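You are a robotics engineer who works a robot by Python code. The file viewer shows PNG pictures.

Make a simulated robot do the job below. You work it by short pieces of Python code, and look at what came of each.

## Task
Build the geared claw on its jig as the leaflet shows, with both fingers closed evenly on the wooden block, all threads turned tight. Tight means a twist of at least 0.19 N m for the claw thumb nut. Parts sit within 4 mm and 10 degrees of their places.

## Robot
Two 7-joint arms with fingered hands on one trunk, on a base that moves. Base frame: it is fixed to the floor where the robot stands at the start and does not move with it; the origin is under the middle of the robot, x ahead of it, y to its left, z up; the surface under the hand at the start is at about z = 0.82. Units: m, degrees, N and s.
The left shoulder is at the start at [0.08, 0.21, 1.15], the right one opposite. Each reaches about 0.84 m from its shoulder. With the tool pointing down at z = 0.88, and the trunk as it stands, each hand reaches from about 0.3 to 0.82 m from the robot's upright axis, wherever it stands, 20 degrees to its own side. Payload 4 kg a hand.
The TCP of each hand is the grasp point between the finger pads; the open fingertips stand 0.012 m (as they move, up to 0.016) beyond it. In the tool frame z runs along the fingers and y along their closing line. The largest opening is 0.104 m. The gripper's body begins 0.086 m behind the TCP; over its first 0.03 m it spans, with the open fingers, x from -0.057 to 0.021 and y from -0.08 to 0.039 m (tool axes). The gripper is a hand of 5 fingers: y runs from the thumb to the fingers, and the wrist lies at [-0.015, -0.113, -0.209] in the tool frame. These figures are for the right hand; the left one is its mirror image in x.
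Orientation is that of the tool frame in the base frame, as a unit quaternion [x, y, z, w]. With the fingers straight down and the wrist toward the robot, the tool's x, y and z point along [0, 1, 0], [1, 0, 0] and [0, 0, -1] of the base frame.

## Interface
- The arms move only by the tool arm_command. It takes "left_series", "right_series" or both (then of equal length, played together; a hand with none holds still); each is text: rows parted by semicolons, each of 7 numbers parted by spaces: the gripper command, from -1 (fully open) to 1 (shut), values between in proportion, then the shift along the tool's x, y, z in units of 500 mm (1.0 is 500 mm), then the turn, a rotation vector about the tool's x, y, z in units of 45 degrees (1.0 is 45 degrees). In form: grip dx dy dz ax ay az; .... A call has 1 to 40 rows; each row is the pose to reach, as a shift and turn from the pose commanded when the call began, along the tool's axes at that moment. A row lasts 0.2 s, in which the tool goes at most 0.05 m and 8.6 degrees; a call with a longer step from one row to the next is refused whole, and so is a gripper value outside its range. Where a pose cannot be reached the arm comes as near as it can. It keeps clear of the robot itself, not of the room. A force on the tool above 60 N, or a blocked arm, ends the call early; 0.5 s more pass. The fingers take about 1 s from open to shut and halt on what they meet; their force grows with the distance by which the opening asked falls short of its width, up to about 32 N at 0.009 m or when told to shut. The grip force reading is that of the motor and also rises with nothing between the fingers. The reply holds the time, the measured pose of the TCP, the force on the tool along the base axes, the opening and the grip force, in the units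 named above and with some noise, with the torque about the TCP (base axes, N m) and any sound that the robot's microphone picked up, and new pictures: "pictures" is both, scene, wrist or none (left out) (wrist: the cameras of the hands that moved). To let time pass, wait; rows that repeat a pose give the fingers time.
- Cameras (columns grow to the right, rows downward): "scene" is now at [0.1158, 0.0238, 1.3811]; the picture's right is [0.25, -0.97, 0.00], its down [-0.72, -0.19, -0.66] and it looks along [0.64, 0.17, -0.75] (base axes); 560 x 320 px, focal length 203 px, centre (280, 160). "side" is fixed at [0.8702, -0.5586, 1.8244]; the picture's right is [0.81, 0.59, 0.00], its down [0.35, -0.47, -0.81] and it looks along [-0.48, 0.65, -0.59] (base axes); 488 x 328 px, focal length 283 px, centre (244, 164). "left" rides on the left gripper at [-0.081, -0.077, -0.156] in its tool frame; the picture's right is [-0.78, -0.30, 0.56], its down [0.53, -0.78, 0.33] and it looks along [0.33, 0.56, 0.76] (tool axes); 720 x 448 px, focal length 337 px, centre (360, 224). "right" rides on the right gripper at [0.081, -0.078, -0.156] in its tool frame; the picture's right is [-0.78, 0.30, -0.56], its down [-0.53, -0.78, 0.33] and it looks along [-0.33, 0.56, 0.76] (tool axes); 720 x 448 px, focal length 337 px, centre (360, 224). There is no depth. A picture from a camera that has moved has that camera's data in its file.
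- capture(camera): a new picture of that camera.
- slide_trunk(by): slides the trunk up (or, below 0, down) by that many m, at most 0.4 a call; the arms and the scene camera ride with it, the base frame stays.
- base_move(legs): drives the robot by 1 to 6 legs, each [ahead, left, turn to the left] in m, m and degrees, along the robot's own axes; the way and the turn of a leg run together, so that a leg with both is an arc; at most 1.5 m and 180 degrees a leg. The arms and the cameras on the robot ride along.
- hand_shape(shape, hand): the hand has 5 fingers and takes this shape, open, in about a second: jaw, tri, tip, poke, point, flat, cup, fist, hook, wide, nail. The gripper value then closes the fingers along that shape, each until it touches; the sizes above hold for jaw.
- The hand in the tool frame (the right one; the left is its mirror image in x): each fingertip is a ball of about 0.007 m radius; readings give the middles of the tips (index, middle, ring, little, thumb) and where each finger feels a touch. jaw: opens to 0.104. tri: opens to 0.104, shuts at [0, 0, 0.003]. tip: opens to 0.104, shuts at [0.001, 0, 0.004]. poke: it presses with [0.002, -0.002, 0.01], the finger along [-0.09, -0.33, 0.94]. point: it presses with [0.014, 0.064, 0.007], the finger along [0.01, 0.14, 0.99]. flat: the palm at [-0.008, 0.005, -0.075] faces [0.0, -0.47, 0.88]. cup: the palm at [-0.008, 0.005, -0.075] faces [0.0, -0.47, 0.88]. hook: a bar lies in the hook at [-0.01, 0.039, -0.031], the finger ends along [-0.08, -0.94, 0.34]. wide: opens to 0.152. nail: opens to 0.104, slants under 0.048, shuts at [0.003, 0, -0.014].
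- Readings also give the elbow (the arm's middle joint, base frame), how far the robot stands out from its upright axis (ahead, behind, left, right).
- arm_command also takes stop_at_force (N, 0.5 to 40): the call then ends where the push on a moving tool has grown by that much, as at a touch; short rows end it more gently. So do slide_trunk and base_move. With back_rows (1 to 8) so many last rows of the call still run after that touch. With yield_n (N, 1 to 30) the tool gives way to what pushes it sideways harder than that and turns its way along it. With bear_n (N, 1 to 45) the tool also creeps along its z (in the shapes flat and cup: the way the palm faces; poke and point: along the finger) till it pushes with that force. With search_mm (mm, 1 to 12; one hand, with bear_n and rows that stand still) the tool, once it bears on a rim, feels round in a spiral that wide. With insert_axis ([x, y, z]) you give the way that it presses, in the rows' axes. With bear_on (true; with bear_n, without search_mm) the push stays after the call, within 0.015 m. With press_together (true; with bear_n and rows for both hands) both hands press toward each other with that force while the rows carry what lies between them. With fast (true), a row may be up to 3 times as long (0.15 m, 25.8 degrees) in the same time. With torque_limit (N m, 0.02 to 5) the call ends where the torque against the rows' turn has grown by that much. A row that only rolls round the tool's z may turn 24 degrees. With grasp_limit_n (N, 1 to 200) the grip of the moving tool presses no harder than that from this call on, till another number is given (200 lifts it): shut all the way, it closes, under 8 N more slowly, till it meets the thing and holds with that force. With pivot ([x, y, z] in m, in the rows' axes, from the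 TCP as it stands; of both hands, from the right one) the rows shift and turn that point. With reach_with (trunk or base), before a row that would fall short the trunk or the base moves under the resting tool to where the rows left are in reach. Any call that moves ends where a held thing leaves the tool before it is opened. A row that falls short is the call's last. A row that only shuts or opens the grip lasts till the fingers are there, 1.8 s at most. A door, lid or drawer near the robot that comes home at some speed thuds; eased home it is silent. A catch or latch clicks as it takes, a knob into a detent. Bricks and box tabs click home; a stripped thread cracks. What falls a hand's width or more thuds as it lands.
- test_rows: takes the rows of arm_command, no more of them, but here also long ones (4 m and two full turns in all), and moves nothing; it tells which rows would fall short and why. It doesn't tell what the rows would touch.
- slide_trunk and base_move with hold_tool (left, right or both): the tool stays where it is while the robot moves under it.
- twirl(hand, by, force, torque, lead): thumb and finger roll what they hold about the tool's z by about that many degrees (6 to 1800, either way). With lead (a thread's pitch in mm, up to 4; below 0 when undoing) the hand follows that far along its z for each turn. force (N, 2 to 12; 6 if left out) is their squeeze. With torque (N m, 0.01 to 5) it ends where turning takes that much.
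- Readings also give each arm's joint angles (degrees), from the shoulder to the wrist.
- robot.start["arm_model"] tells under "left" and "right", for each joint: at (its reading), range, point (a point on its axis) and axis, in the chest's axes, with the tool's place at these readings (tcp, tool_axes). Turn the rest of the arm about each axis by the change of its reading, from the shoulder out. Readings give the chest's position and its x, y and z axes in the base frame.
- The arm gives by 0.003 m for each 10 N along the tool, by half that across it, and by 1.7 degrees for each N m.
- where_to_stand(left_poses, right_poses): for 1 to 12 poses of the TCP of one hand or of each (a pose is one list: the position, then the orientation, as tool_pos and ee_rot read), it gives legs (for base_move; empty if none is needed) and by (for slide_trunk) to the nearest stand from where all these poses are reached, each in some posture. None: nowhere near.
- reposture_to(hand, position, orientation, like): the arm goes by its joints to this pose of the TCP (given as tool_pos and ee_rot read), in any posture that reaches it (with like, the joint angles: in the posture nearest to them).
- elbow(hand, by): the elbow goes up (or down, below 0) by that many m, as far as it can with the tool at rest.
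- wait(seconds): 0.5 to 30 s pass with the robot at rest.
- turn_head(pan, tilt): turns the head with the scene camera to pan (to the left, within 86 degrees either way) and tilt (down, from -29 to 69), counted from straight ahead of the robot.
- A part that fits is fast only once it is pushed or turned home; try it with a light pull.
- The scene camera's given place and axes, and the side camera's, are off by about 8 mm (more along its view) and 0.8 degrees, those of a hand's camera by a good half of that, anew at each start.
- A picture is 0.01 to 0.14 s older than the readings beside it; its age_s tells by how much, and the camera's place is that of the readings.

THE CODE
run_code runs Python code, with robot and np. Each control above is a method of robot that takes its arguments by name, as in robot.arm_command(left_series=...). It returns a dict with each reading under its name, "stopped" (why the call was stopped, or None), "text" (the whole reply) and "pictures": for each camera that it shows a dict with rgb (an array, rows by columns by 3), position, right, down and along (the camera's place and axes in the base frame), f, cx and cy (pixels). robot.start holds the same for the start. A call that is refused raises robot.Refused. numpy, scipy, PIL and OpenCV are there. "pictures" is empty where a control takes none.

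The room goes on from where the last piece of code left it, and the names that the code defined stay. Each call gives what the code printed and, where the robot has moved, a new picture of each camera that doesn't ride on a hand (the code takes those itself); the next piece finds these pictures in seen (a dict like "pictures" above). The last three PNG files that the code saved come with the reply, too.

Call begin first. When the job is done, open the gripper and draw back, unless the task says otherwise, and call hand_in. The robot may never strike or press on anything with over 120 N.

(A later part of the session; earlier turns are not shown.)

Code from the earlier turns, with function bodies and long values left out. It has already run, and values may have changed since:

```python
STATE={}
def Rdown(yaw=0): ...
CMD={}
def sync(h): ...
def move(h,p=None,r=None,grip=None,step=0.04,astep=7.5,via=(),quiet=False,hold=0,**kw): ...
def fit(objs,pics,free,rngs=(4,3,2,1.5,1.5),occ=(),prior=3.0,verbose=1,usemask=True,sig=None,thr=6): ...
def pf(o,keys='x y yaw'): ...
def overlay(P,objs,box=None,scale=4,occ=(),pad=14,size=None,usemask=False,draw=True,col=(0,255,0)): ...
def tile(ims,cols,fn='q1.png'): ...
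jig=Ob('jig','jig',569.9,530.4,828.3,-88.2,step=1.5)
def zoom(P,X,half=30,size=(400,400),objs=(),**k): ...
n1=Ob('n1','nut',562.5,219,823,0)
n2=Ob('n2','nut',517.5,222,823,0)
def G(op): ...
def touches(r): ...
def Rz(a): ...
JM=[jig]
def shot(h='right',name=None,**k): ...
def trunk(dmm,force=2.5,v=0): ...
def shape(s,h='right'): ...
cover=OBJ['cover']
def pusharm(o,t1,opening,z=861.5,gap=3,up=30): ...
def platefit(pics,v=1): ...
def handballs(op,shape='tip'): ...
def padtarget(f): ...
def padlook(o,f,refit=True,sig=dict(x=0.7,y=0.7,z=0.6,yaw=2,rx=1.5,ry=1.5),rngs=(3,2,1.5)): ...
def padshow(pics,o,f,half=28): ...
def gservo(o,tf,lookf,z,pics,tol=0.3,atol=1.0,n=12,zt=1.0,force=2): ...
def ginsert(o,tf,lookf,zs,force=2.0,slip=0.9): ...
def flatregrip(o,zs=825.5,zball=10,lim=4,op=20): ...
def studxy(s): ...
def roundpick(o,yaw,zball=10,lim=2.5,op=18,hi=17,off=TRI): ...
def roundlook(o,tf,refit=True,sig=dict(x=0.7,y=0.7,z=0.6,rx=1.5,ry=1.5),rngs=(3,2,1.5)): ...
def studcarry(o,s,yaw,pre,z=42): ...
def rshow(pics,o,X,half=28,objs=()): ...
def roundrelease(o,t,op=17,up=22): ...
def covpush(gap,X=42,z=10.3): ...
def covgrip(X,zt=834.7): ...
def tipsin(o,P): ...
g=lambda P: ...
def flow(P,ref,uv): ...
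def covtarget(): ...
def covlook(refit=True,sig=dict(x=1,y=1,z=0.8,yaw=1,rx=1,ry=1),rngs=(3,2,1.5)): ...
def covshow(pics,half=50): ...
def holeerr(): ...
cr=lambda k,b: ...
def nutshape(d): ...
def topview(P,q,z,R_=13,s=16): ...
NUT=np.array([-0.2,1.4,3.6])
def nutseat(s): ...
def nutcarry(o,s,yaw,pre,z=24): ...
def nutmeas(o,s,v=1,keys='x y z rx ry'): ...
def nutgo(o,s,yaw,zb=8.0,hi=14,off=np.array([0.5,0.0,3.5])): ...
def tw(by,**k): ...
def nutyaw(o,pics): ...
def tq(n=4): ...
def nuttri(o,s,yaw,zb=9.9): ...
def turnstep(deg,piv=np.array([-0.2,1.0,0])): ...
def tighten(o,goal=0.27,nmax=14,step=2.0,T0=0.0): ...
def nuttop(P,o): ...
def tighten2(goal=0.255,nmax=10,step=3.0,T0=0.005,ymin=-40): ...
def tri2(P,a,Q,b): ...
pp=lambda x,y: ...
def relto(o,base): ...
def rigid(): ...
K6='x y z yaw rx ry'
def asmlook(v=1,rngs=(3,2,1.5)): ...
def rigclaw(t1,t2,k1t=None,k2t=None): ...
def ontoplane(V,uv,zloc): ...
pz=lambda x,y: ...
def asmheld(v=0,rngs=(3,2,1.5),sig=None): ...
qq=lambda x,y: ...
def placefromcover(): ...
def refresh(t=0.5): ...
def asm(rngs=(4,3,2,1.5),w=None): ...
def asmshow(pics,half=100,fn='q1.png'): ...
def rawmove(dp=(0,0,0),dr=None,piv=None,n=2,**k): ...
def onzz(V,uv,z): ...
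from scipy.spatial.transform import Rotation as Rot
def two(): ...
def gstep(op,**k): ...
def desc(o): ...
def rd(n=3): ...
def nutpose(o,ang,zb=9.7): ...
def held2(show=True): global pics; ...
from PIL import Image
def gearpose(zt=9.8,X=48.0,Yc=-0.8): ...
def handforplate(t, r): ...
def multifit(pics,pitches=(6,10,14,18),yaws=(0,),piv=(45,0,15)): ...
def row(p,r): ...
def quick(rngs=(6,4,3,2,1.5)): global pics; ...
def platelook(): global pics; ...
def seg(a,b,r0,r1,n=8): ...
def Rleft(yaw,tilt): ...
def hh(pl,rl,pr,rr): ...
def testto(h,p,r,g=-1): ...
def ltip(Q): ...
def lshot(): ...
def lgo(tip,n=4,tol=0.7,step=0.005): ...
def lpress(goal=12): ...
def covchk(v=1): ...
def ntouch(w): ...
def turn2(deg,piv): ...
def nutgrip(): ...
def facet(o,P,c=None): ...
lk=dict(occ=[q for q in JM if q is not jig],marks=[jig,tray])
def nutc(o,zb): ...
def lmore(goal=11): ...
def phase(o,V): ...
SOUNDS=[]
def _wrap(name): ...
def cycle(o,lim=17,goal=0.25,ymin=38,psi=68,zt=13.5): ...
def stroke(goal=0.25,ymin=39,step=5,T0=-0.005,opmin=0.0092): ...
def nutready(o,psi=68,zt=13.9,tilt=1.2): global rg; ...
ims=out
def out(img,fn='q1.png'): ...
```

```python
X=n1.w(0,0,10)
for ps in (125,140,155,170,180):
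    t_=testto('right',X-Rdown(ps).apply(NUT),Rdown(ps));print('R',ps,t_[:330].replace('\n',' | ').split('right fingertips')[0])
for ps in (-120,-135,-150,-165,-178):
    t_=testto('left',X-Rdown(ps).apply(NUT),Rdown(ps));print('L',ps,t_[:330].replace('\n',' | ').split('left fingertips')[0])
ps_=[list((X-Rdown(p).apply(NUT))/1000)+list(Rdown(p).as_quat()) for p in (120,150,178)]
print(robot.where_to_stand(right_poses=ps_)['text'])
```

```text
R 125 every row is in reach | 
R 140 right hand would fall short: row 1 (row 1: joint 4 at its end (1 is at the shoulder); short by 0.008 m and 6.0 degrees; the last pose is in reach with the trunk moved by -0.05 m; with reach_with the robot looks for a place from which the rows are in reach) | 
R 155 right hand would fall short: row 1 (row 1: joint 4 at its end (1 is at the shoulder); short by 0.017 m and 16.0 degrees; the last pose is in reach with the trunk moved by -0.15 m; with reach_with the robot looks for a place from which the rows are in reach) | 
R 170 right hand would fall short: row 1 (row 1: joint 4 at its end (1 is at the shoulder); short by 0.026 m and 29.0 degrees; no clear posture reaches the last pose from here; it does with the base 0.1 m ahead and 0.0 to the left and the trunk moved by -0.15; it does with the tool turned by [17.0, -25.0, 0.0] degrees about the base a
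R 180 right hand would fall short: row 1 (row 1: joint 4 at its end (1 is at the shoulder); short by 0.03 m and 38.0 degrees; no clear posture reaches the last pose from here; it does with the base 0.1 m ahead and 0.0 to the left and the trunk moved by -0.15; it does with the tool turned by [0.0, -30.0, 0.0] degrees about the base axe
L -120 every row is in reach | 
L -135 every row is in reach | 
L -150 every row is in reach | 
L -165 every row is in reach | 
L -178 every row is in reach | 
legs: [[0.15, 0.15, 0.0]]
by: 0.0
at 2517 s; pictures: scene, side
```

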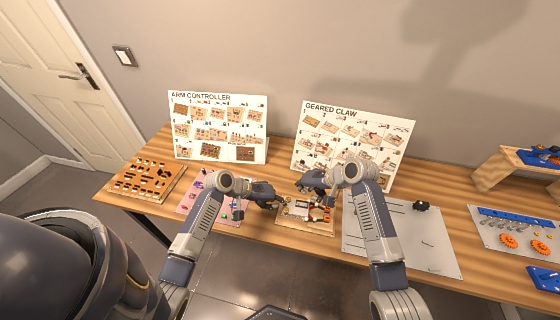

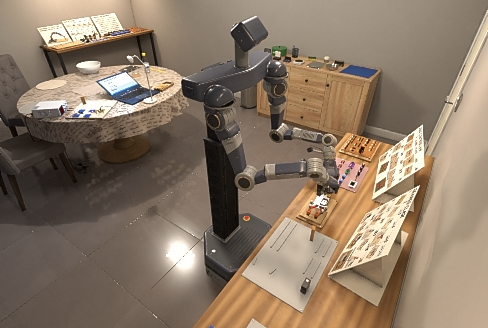

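```python
move('right',np.array([0.545,0.405,0.950]),Rdown(68),step=0.015,quiet=True,grip=-1)
shape('tip');shape('fist')
move('right',np.array([0.515,0.395,0.935]),Rdown(70),step=0.015,quiet=True,hold=1)
move('left',CMD['left'][0]+[0,0.0,0.025],step=0.005,quiet=True)
move('left',np.array([0.575,0.600,0.950]),Rdown(-90),step=0.015,hold=1,grip=-1)
shape('tip','left');shape('tri','left')
NUTL=NUT*[-1,1,1]
rL=Rdown(-130)*Rot.from_euler('x',-4,degrees=True)
move('left',(n1.w(0,0,10)+[0,0,45]-rL.apply(NUTL))/1000,rL,step=0.012,hold=2,grip=G(24),grasp_limit_n=4)
w=refresh();print(np.round(np.array(w['left_fingertips'])*1000,1).tolist(),w['left_joint angles'])
Q=lshot();P=shot(verbose=0,**lk);print(Q['vp']*1000-np.array(w['left_tool_pos'])*1000)
out(overlay(Q,[cover,n1,n2,jig]) if 0 else zoom(Q,n1.w(0,0,20),150,(900,700),objs=[cover,n1,n2,jig],occ=JM),'q1.png');out(P['rgb'],'q2.png');out(Q['rgb'],'q3.png')
```

```text
L t=2526 p=[0.5744 0.6012 0.9517] yaw=-89.9 z=[-0.002 -0.006 -1.   ] F=[0.5, 0.5, 0.7] T=[-0.02, 0.05, 0.01] op=0.0963 gf=0.1
L t=2530 p=[0.5935 0.5274 0.9188] yaw=-129.9 z=[-0.043 -0.059 -0.997] F=[0.6, 0.2, 0.6] T=[-0.02, -0.02, -0.06] op=0.0246 gf=0.0
[[-8.9, 18.6, 5.1], [8.6, 18.9, 3.8], [25.1, -7.2, -56.1], [37.7, -7.7, -62.1], [-0.5, -20.0, 3.4]] [14.3, 57.9, -55.0, 41.0, 82.8, -99.8, -109.3]
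[-0.0017  1.0192 -0.2265]
at 2531 s; pictures: scene, side, q1.png, q2.png, q3.png
```

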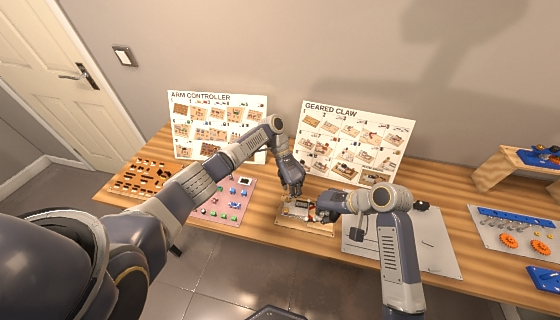

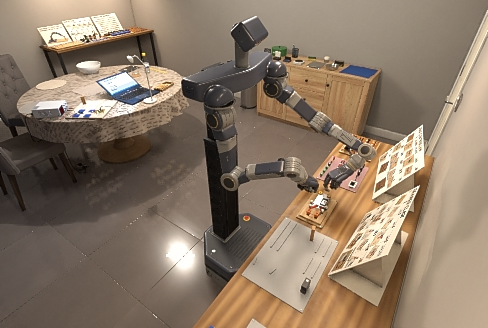

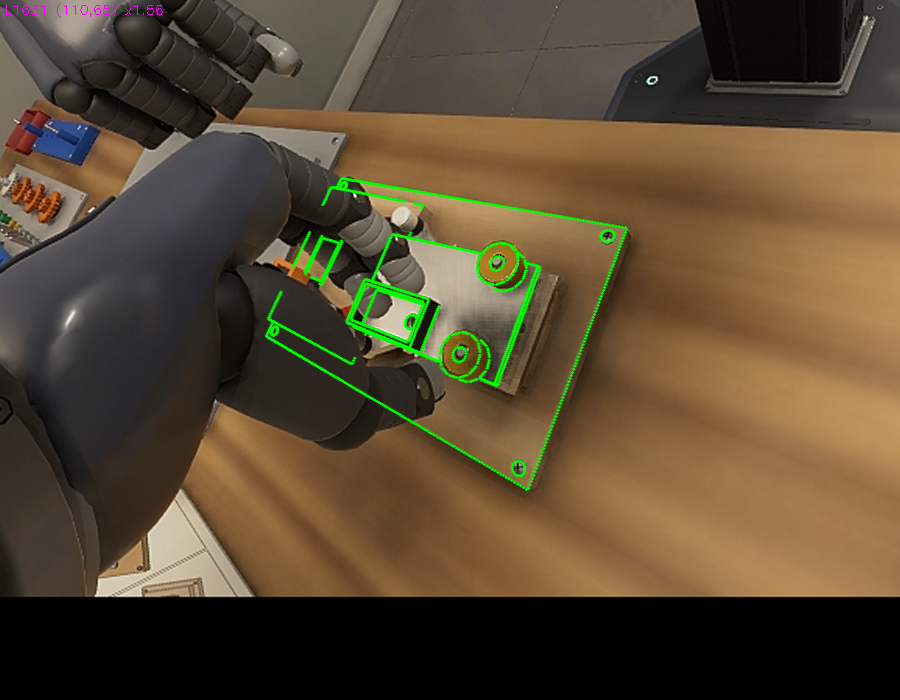

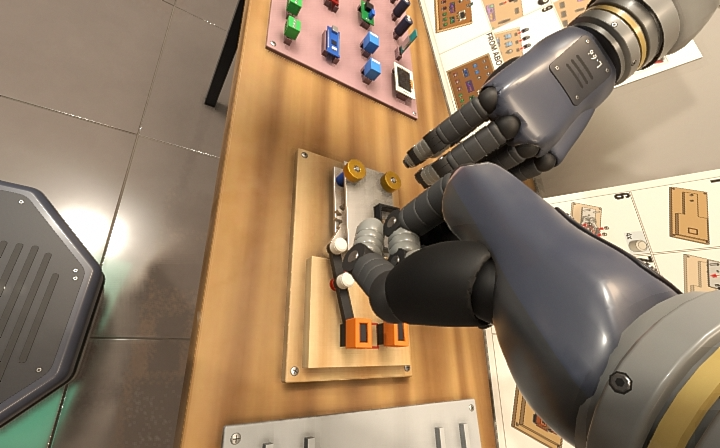

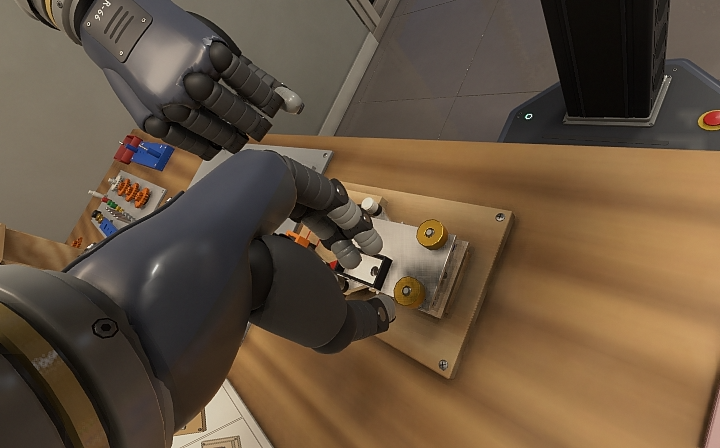

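```python
def servoH(h,p,r,tol=(0.45,0.45,0.8),n=8,step=0.003):
    sh=(lambda:lshot()) if h=='left' else (lambda:shot(verbose=0,**lk))
    p=np.array(p,float);P=sh();B=[P['vp']*1000-CMD[h][0]*1000]
    for i in range(n):
        e=P['vp']*1000-p;a=np.degrees((P['vr']*r.inv()).as_rotvec())
        if (np.abs(e)<tol).all() and np.abs(a).max()<0.7: break
        w_=0.7**np.arange(len(B))[::-1];b=(np.array(B)*w_[:,None]).sum(0)/w_.sum()
        rr=Rot.from_rotvec(-np.radians(a)*(1 if np.abs(a).max()>1 else 0.5))*CMD[h][1]
        res=move(h,(p-b)/1000,rr,hold=1,quiet=True,step=step,stop_at_force=3);P=sh();B.append(P['vp']*1000-CMD[h][0]*1000)
        if res.get('stopped'): print('stopped',res['stopped'][:60]);break
    print('servo',h,i,np.round(P['vp']*1000-p,2),np.round(np.degrees((P['vr']*r.inv()).as_rotvec()),1));return P
def tipsH(h,o,P):
    t,Rm=o.T();T=np.array(STATE[h+'_fingertips'])[[0,1,4]]*1000;return np.round((P['vp']*1000+P['vr'].apply(T)-t)@Rm,1).tolist()
def cov2(keys='x y z yaw',v=1):
    P=shot(verbose=0,**lk);Q=lshot();cover.v.update(rx=0,ry=0)
    res=fit([cover],[P,Q],pf(cover,keys),occ=[n1,n2],thr=4,rngs=(3,2,1.5),verbose=0);placefromcover()
    if v: print('   cover',np.round([cover.v[k] for k in('x','y','z','yaw')],2),res[0],round(float(res[1]),2))
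    return P,Q
P,Q=cov2()
r_=fit([n1],[P,Q],pf(n1,'x y z'),occ=[q for q in JM if q is not n1],thr=3,rngs=(2,1.5),verbose=0);print(relto(n1,cover)[0],phase(n1,Q),phase(n2,Q),phase(n1,P),phase(n2,P))
tgt=n1.w(0,0,0)*[1,1,0]+[0,0,cover.w(0,0,12.7)[2]]-rL.apply([0.2,1.2,3.4])*[1,1,0]-rL.apply([0,15,4.2])*[0,0,1]
Q=servoH('left',tgt+[0,0,14],rL,step=0.006)
trunk(tgt[2]+2-Q['vp'][2]*1000,2.5,1)
for i in range(7):
    w=refresh();Q=lshot();print('%.1f'%(Q['vp'][2]*1000-tgt[2]),w['left_mean force'],tipsH('left',cover,Q),touches(w))
    if w['left_mean force'][2]>0.9: break
    trunk(-0.6,None)
P=shot(verbose=0,**lk)
tile([zoom(V,n1.w(0,0,10),45,(780,700),objs=[cover,n1],occ=JM) for V in (P,Q)],2,'q1.png')
```

```text
cover [570.64 525.38 855.78 -86.44] 833 0.31
[ 0.3569 21.3121  3.0489] (np.float64(18.9), np.float64(0.18)) (np.float64(5.2), np.float64(0.39)) (np.float64(17.8), np.float64(0.28)) (np.float64(9.2), np.float64(0.32))
servo left 7 [0.1  0.02 0.38] [ 0.2 -0.   0.1]
[] F [-0.2, 0.1, 0.2]
2.0 [-0.04, -0.18, -0.35] [[6.9, 2.0, 14.0], [19.1, 14.6, 15.3], [-15.4, 34.7, 13.1]] []
1.3 [-0.07, -0.33, 0.59] [[7.1, 2.3, 13.3], [19.2, 14.9, 14.5], [-15.2, 35.0, 12.4]] []
0.4 [-0.26, -0.1, 0.0] [[6.3, 2.4, 12.4], [18.4, 14.9, 13.6], [-16.0, 35.0, 11.5]] []
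0.4 [-0.07, 0.05, 0.48] [[6.3, 2.4, 12.4], [18.5, 15.0, 13.6], [-15.9, 35.1, 11.5]] []
-0.4 [-0.04, -0.03, 0.49] [[6.7, 2.3, 11.6], [18.9, 14.9, 12.9], [-15.6, 35.0, 10.7]] []
-0.5 [0.01, 0.0, 0.2] [[6.7, 2.4, 11.5], [18.9, 15.0, 12.8], [-15.6, 35.1, 10.6]] []
-1.0 [-0.28, 0.33, 0.91] [[6.8, 2.6, 11.0], [19.0, 15.2, 12.3], [-15.4, 35.3, 10.2]] []
at 2545 s; pictures: scene, side, q1.png
```

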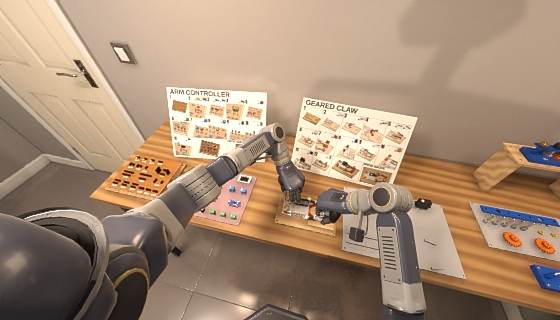

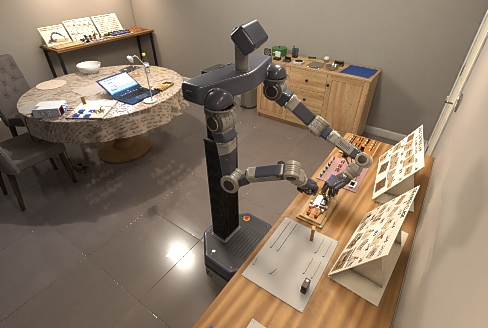

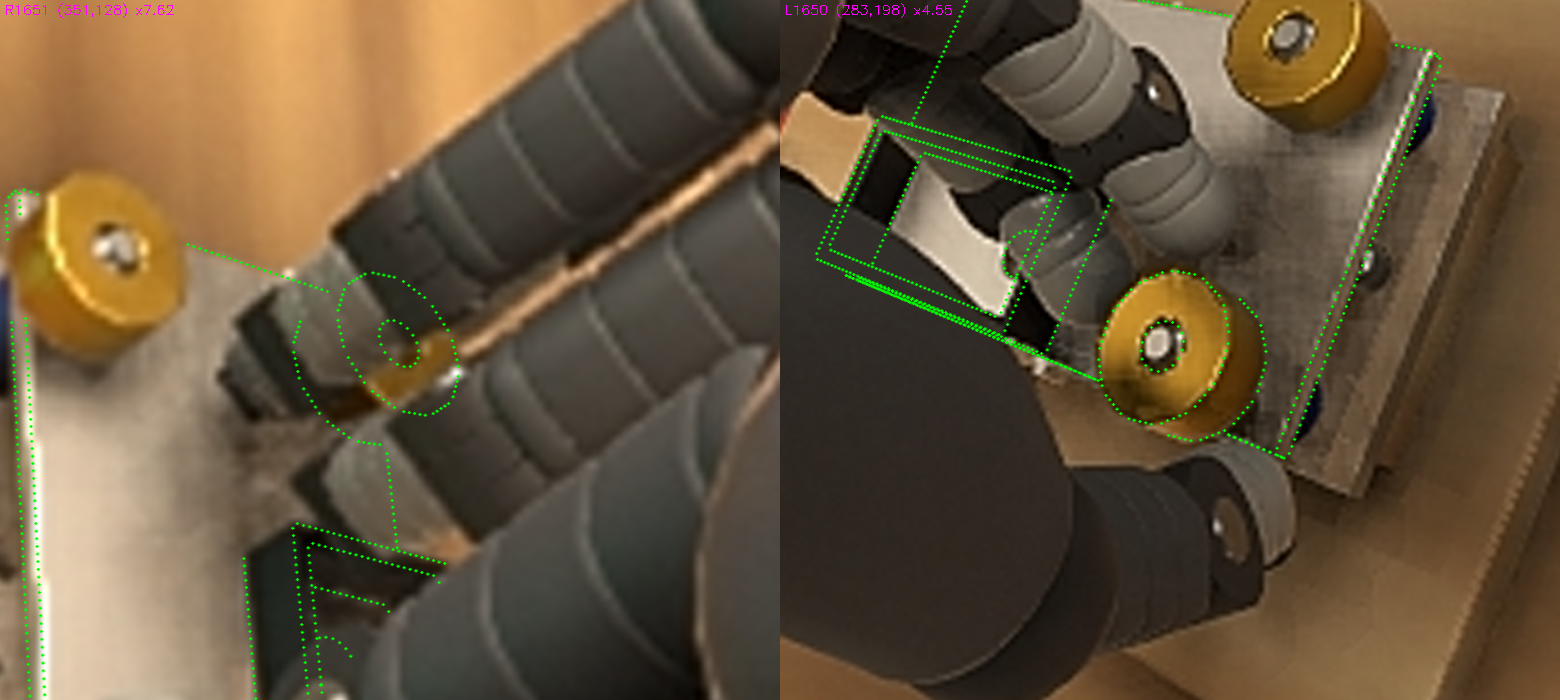

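```python
def tqH(h,n):
    T=[];F=[]
    for i in range(n):
        w=refresh();T.append(w[h+'_ft_torque']);F.append(w[h+'_force'])
    return np.mean(T,0),np.mean(F,0),w
def ntH(h,w):
    t=[l for l in touches(w) if l.startswith(h+'_touch')];return t[0].count('[')-1 if t else 0
def tipsT(h): return np.round(np.array(STATE[h+'_fingertips'])[[0,1,4]]*1000,1).tolist()
def gH(h,op,lim):
    move(h,grip=G(op),grasp_limit_n=lim,quiet=True);w=refresh()
    print('grip',op,lim,'op',w[h+'_opening'],'gf',w[h+'_grasp_force'],'F',w[h+'_mean force'],'n',ntH(h,w),tipsT(h));return w
trunk(0.8,None)
T0L,F,w=tqH('left',8);print('free',T0L,F);Qa=lshot();print(phase(n1,Qa),tipsH('left',cover,Qa))
for op,l in((13,4),(7,11),(3.5,17)):
    w=gH('left',op,l)
    if abs(w['left_mean force'][2])>3 or ntH('left',w)<3: break
T,F,w=tqH('left',3);print(T,F,w['left_opening'],w['left_grasp_force'],touches(w))
Q=lshot();print(tipsH('left',cover,Q))
```

```text
free [-0.02    0.0138 -0.0112] [0.075  0.1625 0.9375]
(np.float64(19.1), np.float64(0.33)) [[6.9, 2.5, 11.0], [19.0, 15.1, 12.3], [-15.4, 35.2, 10.1]]
grip 13 4 op 0.0152 gf 4.0 F [0.53, 0.14, -0.02] n 3 [[-8.0, 15.0, 3.8], [8.7, 13.7, 4.4], [0.1, -15.1, 3.8]]
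grip 7 11 op 0.014 gf 11.1 F [0.45, 0.45, -0.25] n 3 [[-8.1, 14.7, 2.8], [8.0, 14.3, 4.5], [-0.3, -14.1, 3.4]]
grip 3.5 17 op 0.0129 gf 17.2 F [0.91, 0.41, 0.17] n 3 [[-8.3, 13.4, 4.4], [10.0, 13.0, 3.4], [-0.3, -14.1, 3.4]]
[ 0.0033 -0.0267  0.0333] [0.8667 0.5    0.5333] 0.0129 17.1 ['left_touch: [[-0.0059, 0.01, 0.0039], [0.0069, 0.0104, 0.0044], -, -, [0.001, -0.0088, 0.0037]]']
[[3.2, 6.5, 11.8], [15.4, 20.1, 12.7], [-11.3, 31.2, 11.0]]
at 2556 s; pictures: scene, side
```

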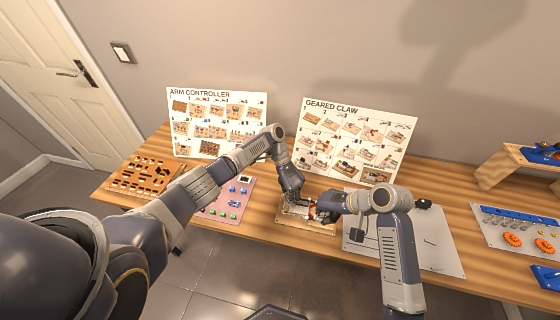

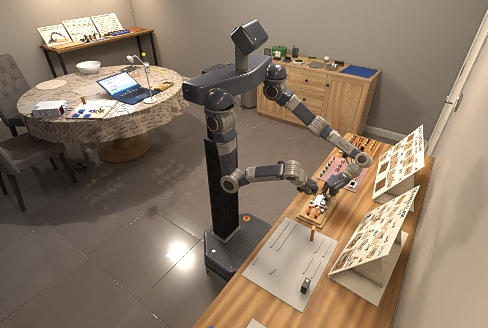

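```python
def turnH(h,deg,piv=np.array([0.1,0.4,3.6])):
    p,r=CMD[h];c=p+r.apply(piv/1000);r2=Rz(-deg)*r
    return move(h,c-r2.apply(piv/1000),r2,hold=0,quiet=True)
def covH(h):
    V=lshot() if h=='left' else shot(verbose=0,**lk);v0=dict(cover.v)
    res=fit([cover],[V],pf(cover,K6),occ=[n1,n2],thr=4,rngs=(3,2,1.5),verbose=0);o=np.round([cover.v[k] for k in K6.split()],1);cover.v.update(v0);return V,o
def strokeH(h,total,goal=0.25,T0=0.0,step=5):
    hist=[];done=0
    while done<total-1:
        st=min(step if not(hist and hist[-1]>0.2) else 3,total-done);done+=st
        r=turnH(h,st);T,F,w=tqH(h,5 if (hist and hist[-1]>0.15) else 3);hist.append(T[2]-T0)
        V,o=covH(h)
        print('%2d'%done,'Tz %.3f'%hist[-1],'Txy',np.round(T[:2],2),'F',np.round(F,1),'gf',w[h+'_grasp_force'],'op',w[h+'_opening'],'n',ntH(h,w),'cover',o,r.get('stopped') or '')
        if SOUNDS or ntH(h,w)<3 or w[h+'_opening']<0.0095 or (len(hist)>1 and np.mean(hist[-2:])>=goal) or hist[-1]>goal+0.03 or np.linalg.norm(F)>7 or abs(o[3])>2.5 or abs(o[4])>2.5: break
    return hist,done
h,done=strokeH('left',47,T0=-0.005)
```

```text
5 Tz 0.062 Txy [ 0.03 -0.02] F [0.8 1.  0.2] gf 16.9 op 0.0122 n 3 cover [569.  522.2 851.4 -87.6  -1.2   2.7]
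at 2558 s; pictures: scene, side
```

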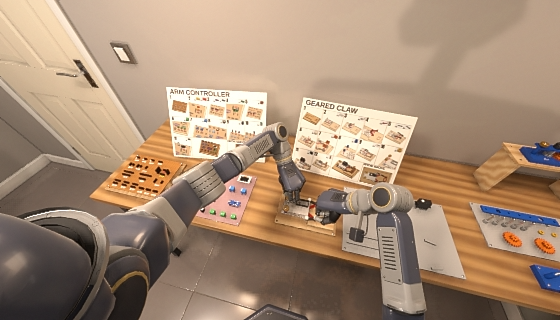

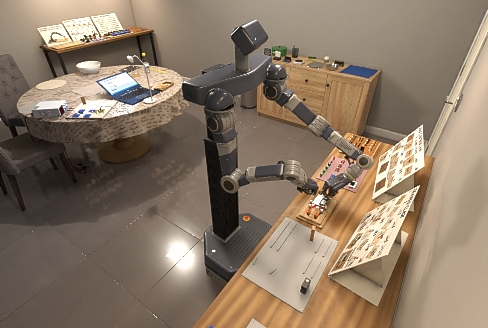

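```python
def covH(h):
    v0=dict(cover.v);P=shot(verbose=0,**lk);Q=lshot()
    res=fit([cover],[P,Q],pf(cover,'x y z yaw'),occ=[n1,n2],thr=4,rngs=(3,2,1.5),verbose=0);o=np.round([cover.v[k] for k in('x','y','z','yaw')],1);cover.v.update(v0);return (P,Q),o
def strokeH(h,total,goal=0.25,T0=0.0,step=5):
    hist=[];done=0
    while done<total-1:
        st=min(step if not(hist and hist[-1]>0.2) else 3,total-done);done+=st
        r=turnH(h,st);T,F,w=tqH(h,5 if (hist and hist[-1]>0.15) else 3);hist.append(T[2]-T0)
        V,o=covH(h)
        print('%2d'%done,'Tz %.3f'%hist[-1],'Txy',np.round(T[:2],2),'F',np.round(F,1),'gf',w[h+'_grasp_force'],'op',w[h+'_opening'],'n',ntH(h,w),'cover',o,r.get('stopped') or '')
        if SOUNDS or ntH(h,w)<3 or w[h+'_opening']<0.0095 or (len(hist)>1 and np.mean(hist[-2:])>=goal) or hist[-1]>goal+0.03 or np.linalg.norm(F)>7 or o[2]>857.3 or abs(o[3]+88.1)>2.6: break
    return hist,done,V
h,done,V=strokeH('left',42,T0=-0.005)
tile([zoom(W,n1.w(0,0,10),60,(780,700),objs=[cover],occ=JM) for W in V],2,'q1.png')
```

```text
5 Tz 0.055 Txy [-0.   -0.01] F [ 1.8 -2.4  0.1] gf 17.3 op 0.0106 n 3 cover [570.4 525.2 856.7 -87.6] 
10 Tz 0.025 Txy [ 0.02 -0.03] F [ 1.7 -2.2  0.3] gf 16.8 op 0.0106 n 3 cover [570.6 525.3 856.6 -86.8] 
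15 Tz 0.015 Txy [ 0.02 -0.02] F [ 2.8 -1.5 -0.3] gf 17.1 op 0.0106 n 3 cover [570.6 525.2 856.6 -86.5] 
20 Tz 0.058 Txy [ 0.04 -0.02] F [ 2.  -0.6  0.4] gf 17.1 op 0.0103 n 3 cover [570.4 525.3 855.9 -86.8] 
25 Tz 0.102 Txy [ 0.02 -0.03] F [ 2.2 -1.3 -0. ] gf 17.0 op 0.01 n 3 cover [570.4 525.3 856.1 -87.7] 
30 Tz 0.132 Txy [ 0.01 -0.02] F [ 2.7 -2.1  0.5] gf 17.1 op 0.0101 n 3 cover [570.6 525.1 856.1 -88.3] 
35 Tz 0.155 Txy [ 0.01 -0.04] F [ 3.9 -1.4 -0.2] gf 17.0 op 0.0117 n 3 cover [570.6 525.  856.5 -88.4] 
  >> left hand out of reach, approached as far as the arm can: row 1 (row 1: joint 4 at its end (1 is at the shoulder); short by 0.002 m and 5.0 degrees)
40 Tz 0.113 Txy [ 0.02 -0.03] F [ 3.1 -0.6 -0.2] gf 17.2 op 0.0112 n 3 cover [570.6 525.  856.4 -88.3] 
42 Tz 0.152 Txy [-0.02 -0.04] F [ 4.2 -1.9 -0.9] gf 17.2 op 0.0116 n 3 cover [570.4 525.  856.7 -88.6]
at 2577 s; pictures: scene, side, q1.png
```

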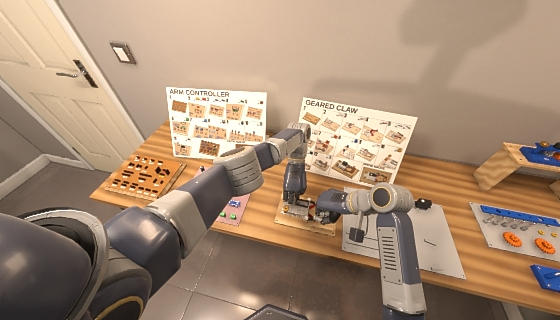

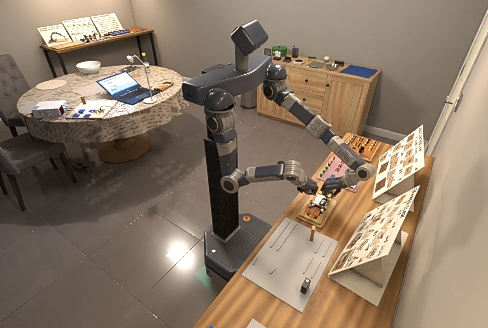

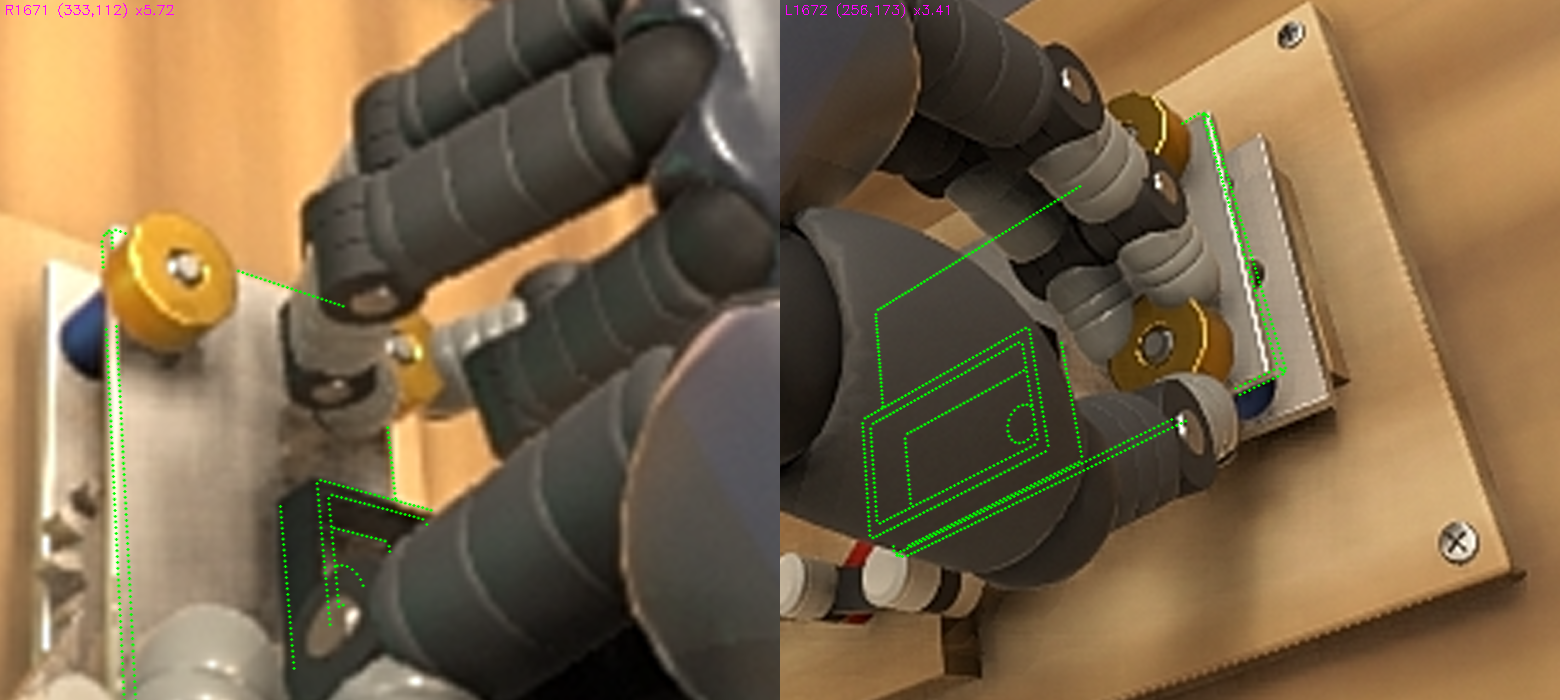

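```python
w=gH('left',23,6)
sync('left')
move('left',CMD['left'][0]+[0,0,0.018],step=0.004,quiet=True,stop_at_force=4)
rL=Rdown(-128)*Rot.from_euler('x',-4,degrees=True)
move('left',(tgt+[0,0,30])/1000,rL,step=0.006,hold=1,quiet=True)
r=robot.slide_trunk(by=-0.09,hold_tool='both');STATE.update({k:v_ for k,v_ in r.items() if k.startswith(('left','right'))});print(r.get('stopped'),r['left_tool_pos'],r['right_tool_pos'],r['left_joint angles'],r['right_joint angles'])
sync('left');sync('right')
P,Q=cov2();print(phase(n1,Q),phase(n2,Q),phase(n1,P),phase(n2,P))
for ps in(-175,-185): print(testto('left',tgt,Rdown(ps)*Rot.from_euler('x',-4,degrees=True))[:100].split('\n')[0])
tile([zoom(W,n1.w(0,0,10),60,(780,700),objs=[cover],occ=JM) for W in (P,Q)],2,'q1.png')
```

```text
grip 23 6 op 0.0223 gf 0.2 F [-0.06, 0.06, 0.0] n 0 [[-8.8, 17.9, 3.8], [9.0, 17.9, 4.0], [0.0, -19.6, 3.5]]
None [0.5929, 0.5268, 0.9034] [0.5136, 0.3966, 0.9224] [16.7, 61.7, -49.4, 52.6, 83.9, -107.8, -96.1] [1.5, 26.7, -13.5, 105.4, 38.6, -104.9, -39.4]
   cover [570.77 525.23 855.8  -88.76] 730 0.4
(np.float64(5.4), np.float64(0.15)) (np.float64(2.7), np.float64(0.31)) (np.float64(0.3), np.float64(0.1)) (np.float64(3.5), np.float64(0.31))
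every row is in reach
every row is in reach
at 2586 s; pictures: scene, side, q1.png
```

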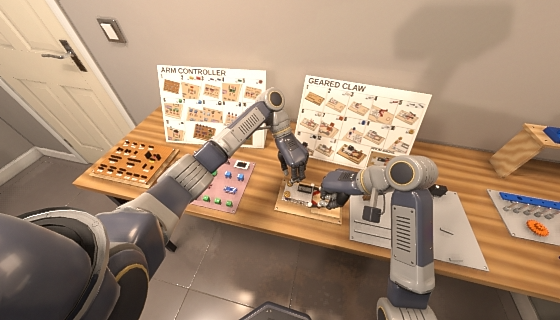

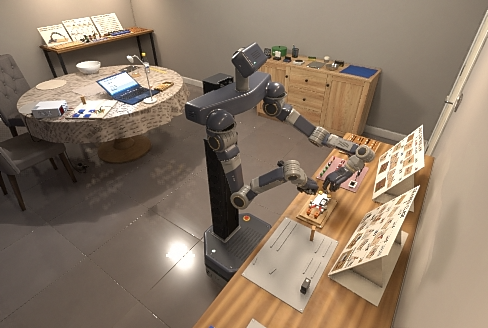

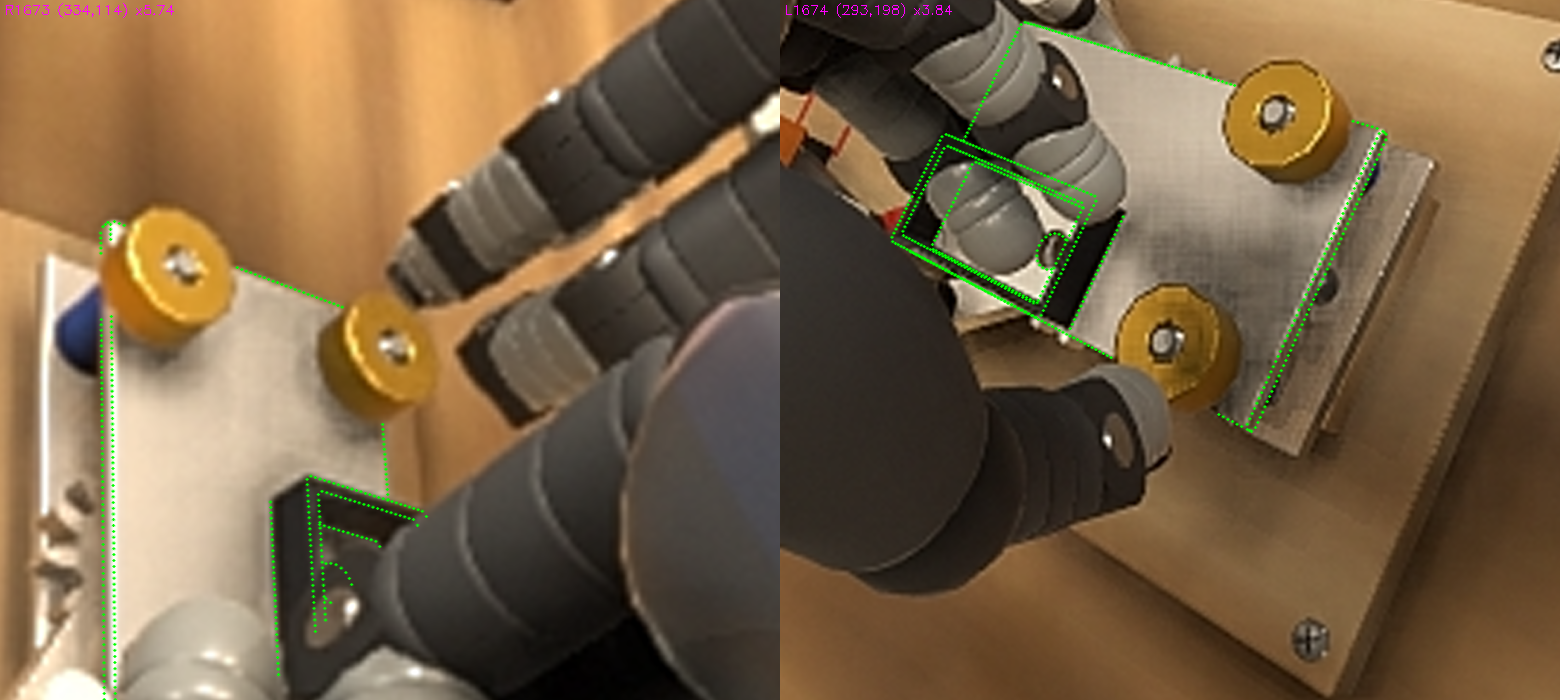

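```python
def readyH(h,o,r_,ztouch):
    P,Q=cov2(v=0)
    fit([o],[P,Q],pf(o,'x y z'),occ=[q for q in JM if q is not o],thr=3,rngs=(2,1.5),verbose=0)
    sx=1 if h=='left' else -1
    tg=o.w(0,0,0)*[1,1,0]+[0,0,cover.w(0,0,12.7)[2]]-r_.apply([0.2*sx,0.9,3.4])*[1,1,0]-r_.apply([0,15,4.2])*[0,0,1]
    V=servoH(h,tg+[0,0,14],r_,step=0.006)
    trunk(tg[2]+ztouch+1.2-V['vp'][2]*1000,2.5)
    for i in range(5):
        w=refresh()
        if w[h+'_mean force'][2]>0.8: break
        trunk(-0.6,None)
    trunk(0.8,None);w=refresh();V=lshot() if h=='left' else shot(verbose=0,**lk)
    print('ready',np.round(V['vp']*1000-tg,1),w[h+'_mean force'],tipsH(h,cover,V),'phase',phase(o,V),'cover yaw %.1f'%cover.v['yaw']);return tg
def gripH(h,lim=17):
    for op,l in((13,4),(7,11),(3.5 if lim<19 else 2.5,lim)):
        w=gH(h,op,l)
        if abs(w[h+'_mean force'][2])>3 or ntH(h,w)<3: return False
    return True
tgt=readyH('left',n1,rL,-0.6)
if gripH('left',18): h,done,V=strokeH('left',54,T0=-0.005,step=6)
```

```text
servo left 3 [0.37 0.31 0.61] [ 0.2 -0.1  0.1]
ready [ 0.5 -0.5  0.2] [-0.07, 0.14, 0.4] [[8.4, 4.0, 13.4], [20.0, 17.1, 14.3], [-15.3, 34.2, 11.2]] phase (np.float64(3.1), np.float64(0.33)) cover yaw -89.2
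grip 13 4 op 0.0163 gf 3.3 F [0.27, 0.9, 0.05] n 3 [[-9.4, 14.8, 3.8], [8.8, 13.1, 3.1], [-0.7, -14.5, 3.0]]
grip 7 11 op 0.0134 gf 8.0 F [1.12, 0.62, 0.04] n 3 [[-8.7, 13.0, 5.0], [9.9, 13.1, 2.8], [-0.2, -14.5, 2.5]]
grip 3.5 18 op 0.0133 gf 12.4 F [2.06, 0.62, -0.02] n 3 [[-8.9, 12.9, 4.2], [9.9, 13.1, 2.8], [-0.2, -14.5, 2.5]]
 6 Tz 0.048 Txy [ 0.05 -0.02] F [2.2 1.1 0.2] gf 17.4 op 0.0122 n 3 cover [570.9 525.3 856.2 -89.3] 
12 Tz 0.162 Txy [ 0.03 -0.02] F [2.1 0.7 0.1] gf 17.8 op 0.0127 n 3 cover [570.7 525.3 856.  -89.4] 
18 Tz 0.183 Txy [ 0.01 -0.02] F [ 2.4  0.8 -0.1] gf 18.2 op 0.0127 n 3 cover [571.  525.4 856.  -89.2] 
24 Tz -0.011 Txy [-0.02  0.  ] F [ 1.8 -3.4 -0.2] gf 18.4 op 0.0086 n 3 cover [570.7 525.3 856.4 -87.3]
at 2607 s; pictures: scene, side
```

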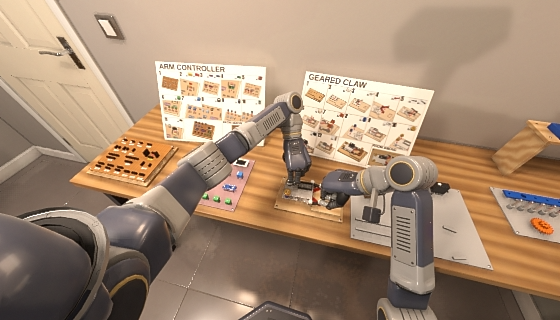

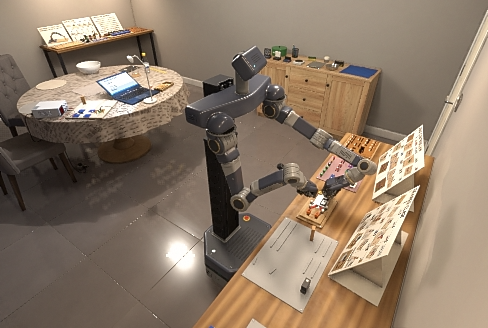

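```python
w=refresh();Q=lshot();print(tipsT('left'),tipsH('left',cover,Q),touches(w))
def strokeH(h,total,goal=0.25,T0=0.0,step=5,opmin=0.007):
    hist=[];done=0
    while done<total-1:
        st=min(step if not(hist and hist[-1]>0.16) else 3,total-done);done+=st
        r=turnH(h,st);T,F,w=tqH(h,4 if (hist and hist[-1]>0.13) else 2);hist.append(T[2]-T0)
        V,o=covH(h)
        print('%2d'%done,'Tz %.3f'%hist[-1],'F',np.round(F,1),'gf',w[h+'_grasp_force'],'op',w[h+'_opening'],'n',ntH(h,w),'cover',o,tipsT(h),r.get('stopped') or '')
        if SOUNDS or ntH(h,w)<3 or w[h+'_opening']<opmin or (len(hist)>1 and np.mean(hist[-2:])>=goal) or hist[-1]>goal+0.03 or np.linalg.norm(F)>7 or o[2]>857.3 or abs(o[3]+88.1)>2.6: break
    return hist,done,V
h,done,V=strokeH('left',30,T0=-0.005,step=5)
tile([zoom(W,n1.w(0,0,10),35,(780,700)) for W in V],2,'q1.png')
```

```text
[[-9.1, 14.5, 4.0], [8.7, 8.1, 2.0], [3.0, -10.9, 2.9]] [[0.4, 6.0, 13.6], [13.4, 19.9, 15.2], [-0.1, 34.2, 12.9]] ['left_touch: [[-0.007, 0.0103, 0.0041], [0.0045, 0.0059, 0.0018], -, -, [0.0009, -0.0078, 0.0031]]']
 5 Tz -0.035 F [ 1.5 -3.7  0.4] gf 17.1 op 0.0085 n 3 cover [570.5 525.2 856.6 -87.3] [[-8.5, 14.8, 5.1], [8.7, 8.1, 2.0], [1.6, -10.9, 2.4]] 
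10 Tz 0.005 F [ 3.4 -7.2  1.2] gf 17.2 op 0.0083 n 3 cover [570.6 524.9 856.5 -86.5] [[-8.5, 14.4, 4.9], [9.0, 8.4, 2.3], [-1.1, -11.9, 3.1]]
at 2611 s; pictures: scene, side, q1.png
```

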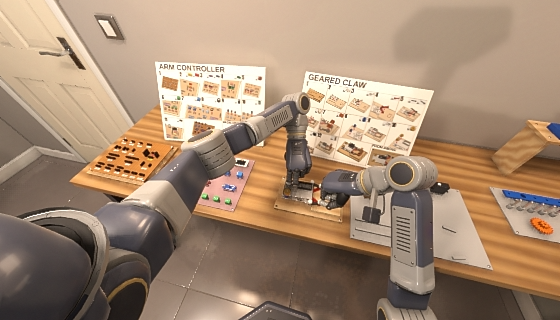

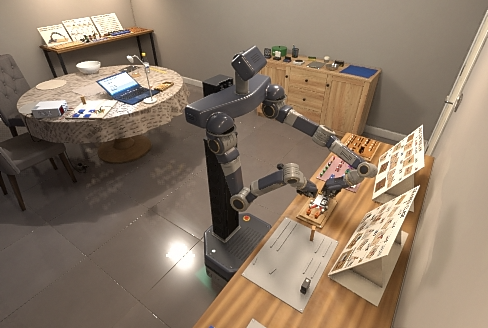

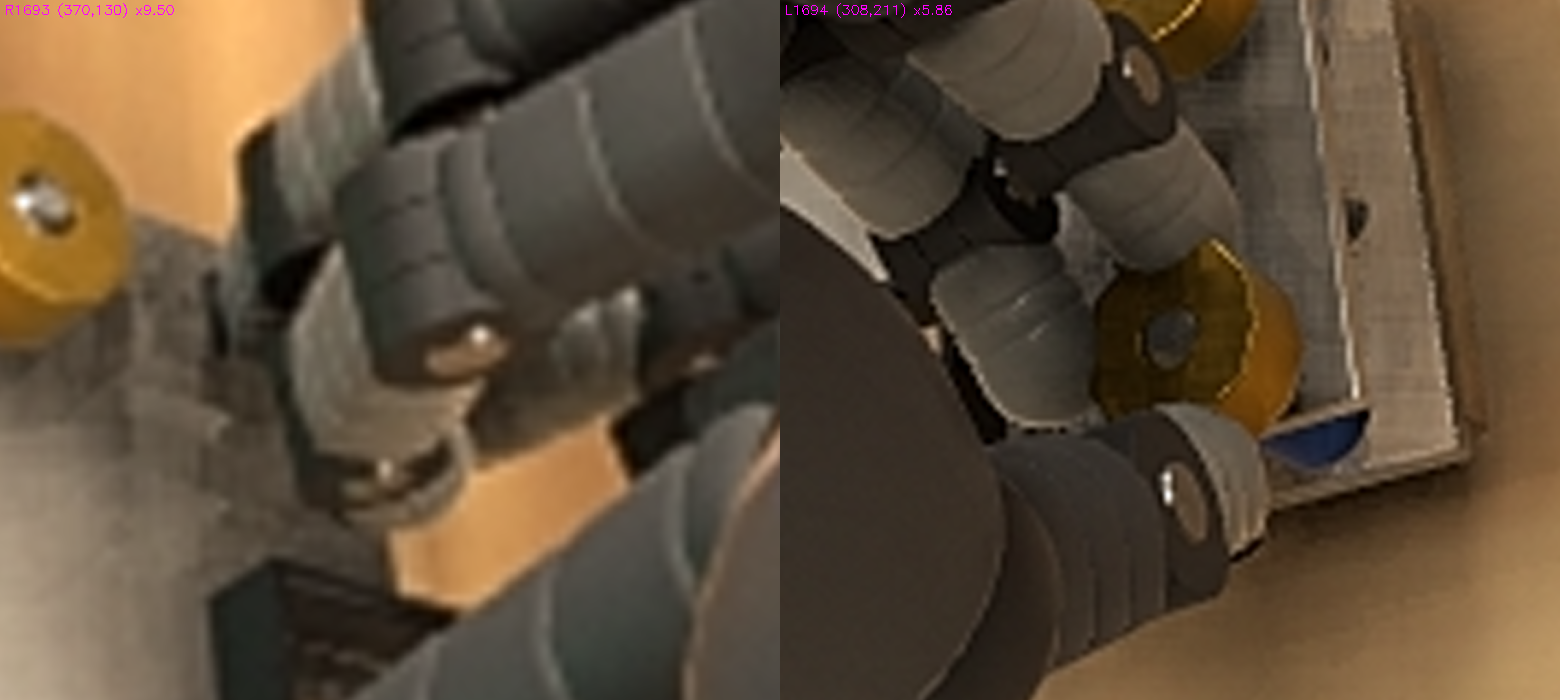

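```python
w=gH('left',23,6)
move('left',CMD['left'][0]+[0,0,0.016],step=0.004,quiet=True,stop_at_force=4)
rL=Rdown(-128)*Rot.from_euler('xy',[-4,-3],degrees=True);print(rL.apply([[-9,15,4.4],[9,15,3.5],[0,-15,3.2]])[:,2])
move('left',(tgt+[0,0,18])/1000,rL,step=0.006,hold=1,quiet=True)
def readyH(h,o,r_,ztouch):
    P,Q=cov2(v=0)
    fit([o],[P,Q],pf(o,'x y z'),occ=[q for q in JM if q is not o],thr=3,rngs=(2,1.5),verbose=0)
    sx=1 if h=='left' else -1
    tg=o.w(0,0,0)*[1,1,0]+[0,0,855.8+12.7]-r_.apply([0.2*sx,0.7,3.4])*[1,1,0]-r_.apply([0,15,4.2])*[0,0,1]
    V=servoH(h,tg+[0,0,14],r_,step=0.006);F0=np.mean([refresh()[h+'_mean force'][2] for i in range(2)])
    trunk(tg[2]+ztouch+1.0-V['vp'][2]*1000,2.5)
    for i in range(6):
        w=refresh();V=lshot() if h=='left' else shot(verbose=0,**lk);print('  %.1f'%(V['vp'][2]*1000-tg[2]),'%.2f'%(w[h+'_mean force'][2]-F0),end='')
        if w[h+'_mean force'][2]-F0>1.3: break
        trunk(-0.6,None)
    trunk(0.7,None);w=refresh();V=lshot() if h=='left' else shot(verbose=0,**lk)
    print('\nready',np.round(V['vp']*1000-tg,1),w[h+'_mean force'],tipsH(h,cover,V),'phase',phase(o,V),'cover yaw %.1f'%cover.v['yaw']);return tg
tgt=readyH('left',n1,rL,-1.0)
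```

```text
grip 23 6 op 0.0245 gf 0.2 F [-0.06, 0.13, -0.19] n 0 [[-9.0, 18.7, 4.2], [8.8, 17.7, 4.5], [-0.1, -20.1, 3.1]]
[-2.8673 -2.9128 -4.2327]
servo left 4 [ 0.2   0.28 -0.77] [-0.   0.1 -0.1]
  0.2 -0.06  -0.2 -0.62  -0.8 0.07  -1.4 0.53  -1.7 0.89  -1.9 1.73
ready [ 0.4  0.3 -1.9] [-0.03, 0.45, 1.11] [[6.4, 2.9, 11.5], [19.3, 16.9, 12.4], [-16.4, 34.5, 9.5]] phase (np.float64(23.3), np.float64(0.35)) cover yaw -87.6
at 2629 s; pictures: scene, side
```

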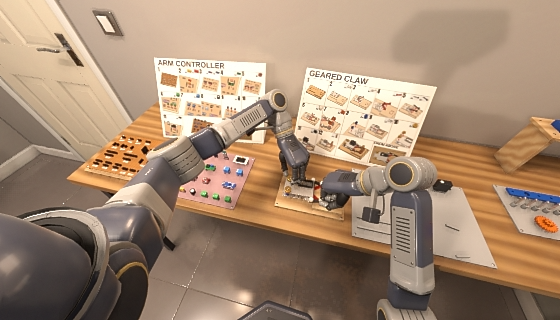

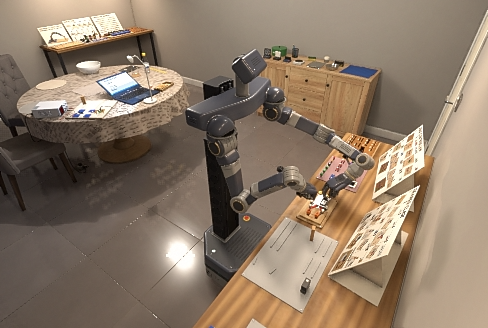

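```python
if gripH('left',21): h,done,V=strokeH('left',54,T0=-0.005,step=6,opmin=0.008)
```

```text
grip 13 4 op 0.0189 gf 3.0 F [-0.88, -0.98, 0.77] n 3 [[-8.3, 16.0, 4.5], [7.9, 15.1, 3.1], [-0.2, -15.2, 2.5]]
grip 7 11 op 0.0169 gf 7.3 F [-0.63, -0.45, 0.54] n 3 [[-7.3, 14.9, 4.0], [9.0, 13.6, 3.1], [0.5, -14.0, 1.9]]
grip 2.5 21 op 0.0151 gf 14.8 F [-0.46, 0.95, 0.66] n 3 [[-8.6, 13.9, 3.6], [10.5, 12.6, 2.6], [0.5, -13.6, 1.9]]
 6 Tz 0.055 F [ 2.1 -0.2  0.3] gf 20.8 op 0.0136 n 3 cover [570.7 525.3 855.8 -87. ] [[-9.0, 13.2, 4.2], [9.2, 11.9, 3.2], [0.2, -12.5, 1.3]] 
12 Tz 0.100 F [ 3.1 -3.5  1.2] gf 21.2 op 0.0129 n 3 cover [570.7 525.4 855.8 -87.9] [[-8.5, 14.4, 4.2], [9.2, 11.9, 3.2], [-1.3, -13.0, 2.0]] 
18 Tz 0.165 F [ 2.8 -3.  -0.3] gf 20.9 op 0.0125 n 3 cover [571.2 525.5 855.7 -88. ] [[-9.3, 13.1, 3.9], [8.8, 11.5, 2.7], [-2.2, -12.9, 2.1]] 
21 Tz 0.180 F [ 2.9 -4.2  0.2] gf 21.5 op 0.0128 n 3 cover [571.  525.3 855.9 -88.1] [[-8.8, 12.9, 4.0], [8.8, 11.5, 2.7], [0.0, -13.6, 1.8]] 
24 Tz 0.210 F [ 0.8 -4.2  0. ] gf 21.0 op 0.0128 n 3 cover [571.1 525.  856.2 -88.3] [[-8.8, 12.9, 4.0], [8.8, 11.5, 2.7], [0.0, -13.6, 1.8]] 
27 Tz 0.230 F [ 1.4 -4.3 -0. ] gf 21.0 op 0.0128 n 3 cover [571.2 524.9 856.1 -88.4] [[-8.8, 12.9, 4.0], [8.8, 11.5, 2.7], [0.0, -13.6, 1.8]] 
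30 Tz 0.220 F [ 2.2 -5.7  0. ] gf 20.7 op 0.0125 n 3 cover [571.1 524.7 856.1 -88.5] [[-8.8, 12.9, 4.0], [8.8, 11.5, 2.7], [0.2, -12.3, 3.0]] 
33 Tz 0.240 F [ 1.  -4.3 -0.2] gf 20.6 op 0.0124 n 3 cover [571.1 524.7 856.1 -88.2] [[-8.8, 12.9, 4.0], [8.8, 11.5, 2.7], [0.2, -12.3, 3.0]] 
36 Tz 0.233 F [ 1.1 -4.8  0. ] gf 21.4 op 0.012 n 3 cover [571.1 524.7 856.2 -88.7] [[-8.8, 12.9, 4.0], [8.8, 11.5, 2.7], [0.2, -12.3, 3.0]] 
39 Tz 0.230 F [ 0.6 -4.   0.5] gf 21.2 op 0.0124 n 3 cover [571.1 524.7 856.3 -88.5] [[-8.8, 12.9, 4.0], [8.8, 11.5, 2.7], [0.2, -13.5, 2.6]] 
42 Tz 0.230 F [ 1.2 -5.1 -0. ] gf 21.0 op 0.012 n 3 cover [571.1 524.8 856.1 -88.4] [[-8.8, 12.9, 4.0], [8.8, 11.5, 2.7], [-0.6, -13.5, 2.2]] 
45 Tz 0.235 F [-0.7 -5.3  0.6] gf 21.4 op 0.0121 n 3 cover [571.1 524.9 856.2 -88.9] [[-9.0, 14.2, 3.6], [8.8, 11.5, 2.7], [-0.6, -13.5, 2.2]] 
48 Tz 0.270 F [ 0.9 -5.1 -0.2] gf 21.0 op 0.0121 n 3 cover [571.1 524.6 856.2 -89. ] [[-9.0, 14.2, 3.6], [8.8, 11.5, 2.7], [-0.6, -13.5, 2.2]]
at 2664 s; pictures: scene, side
```

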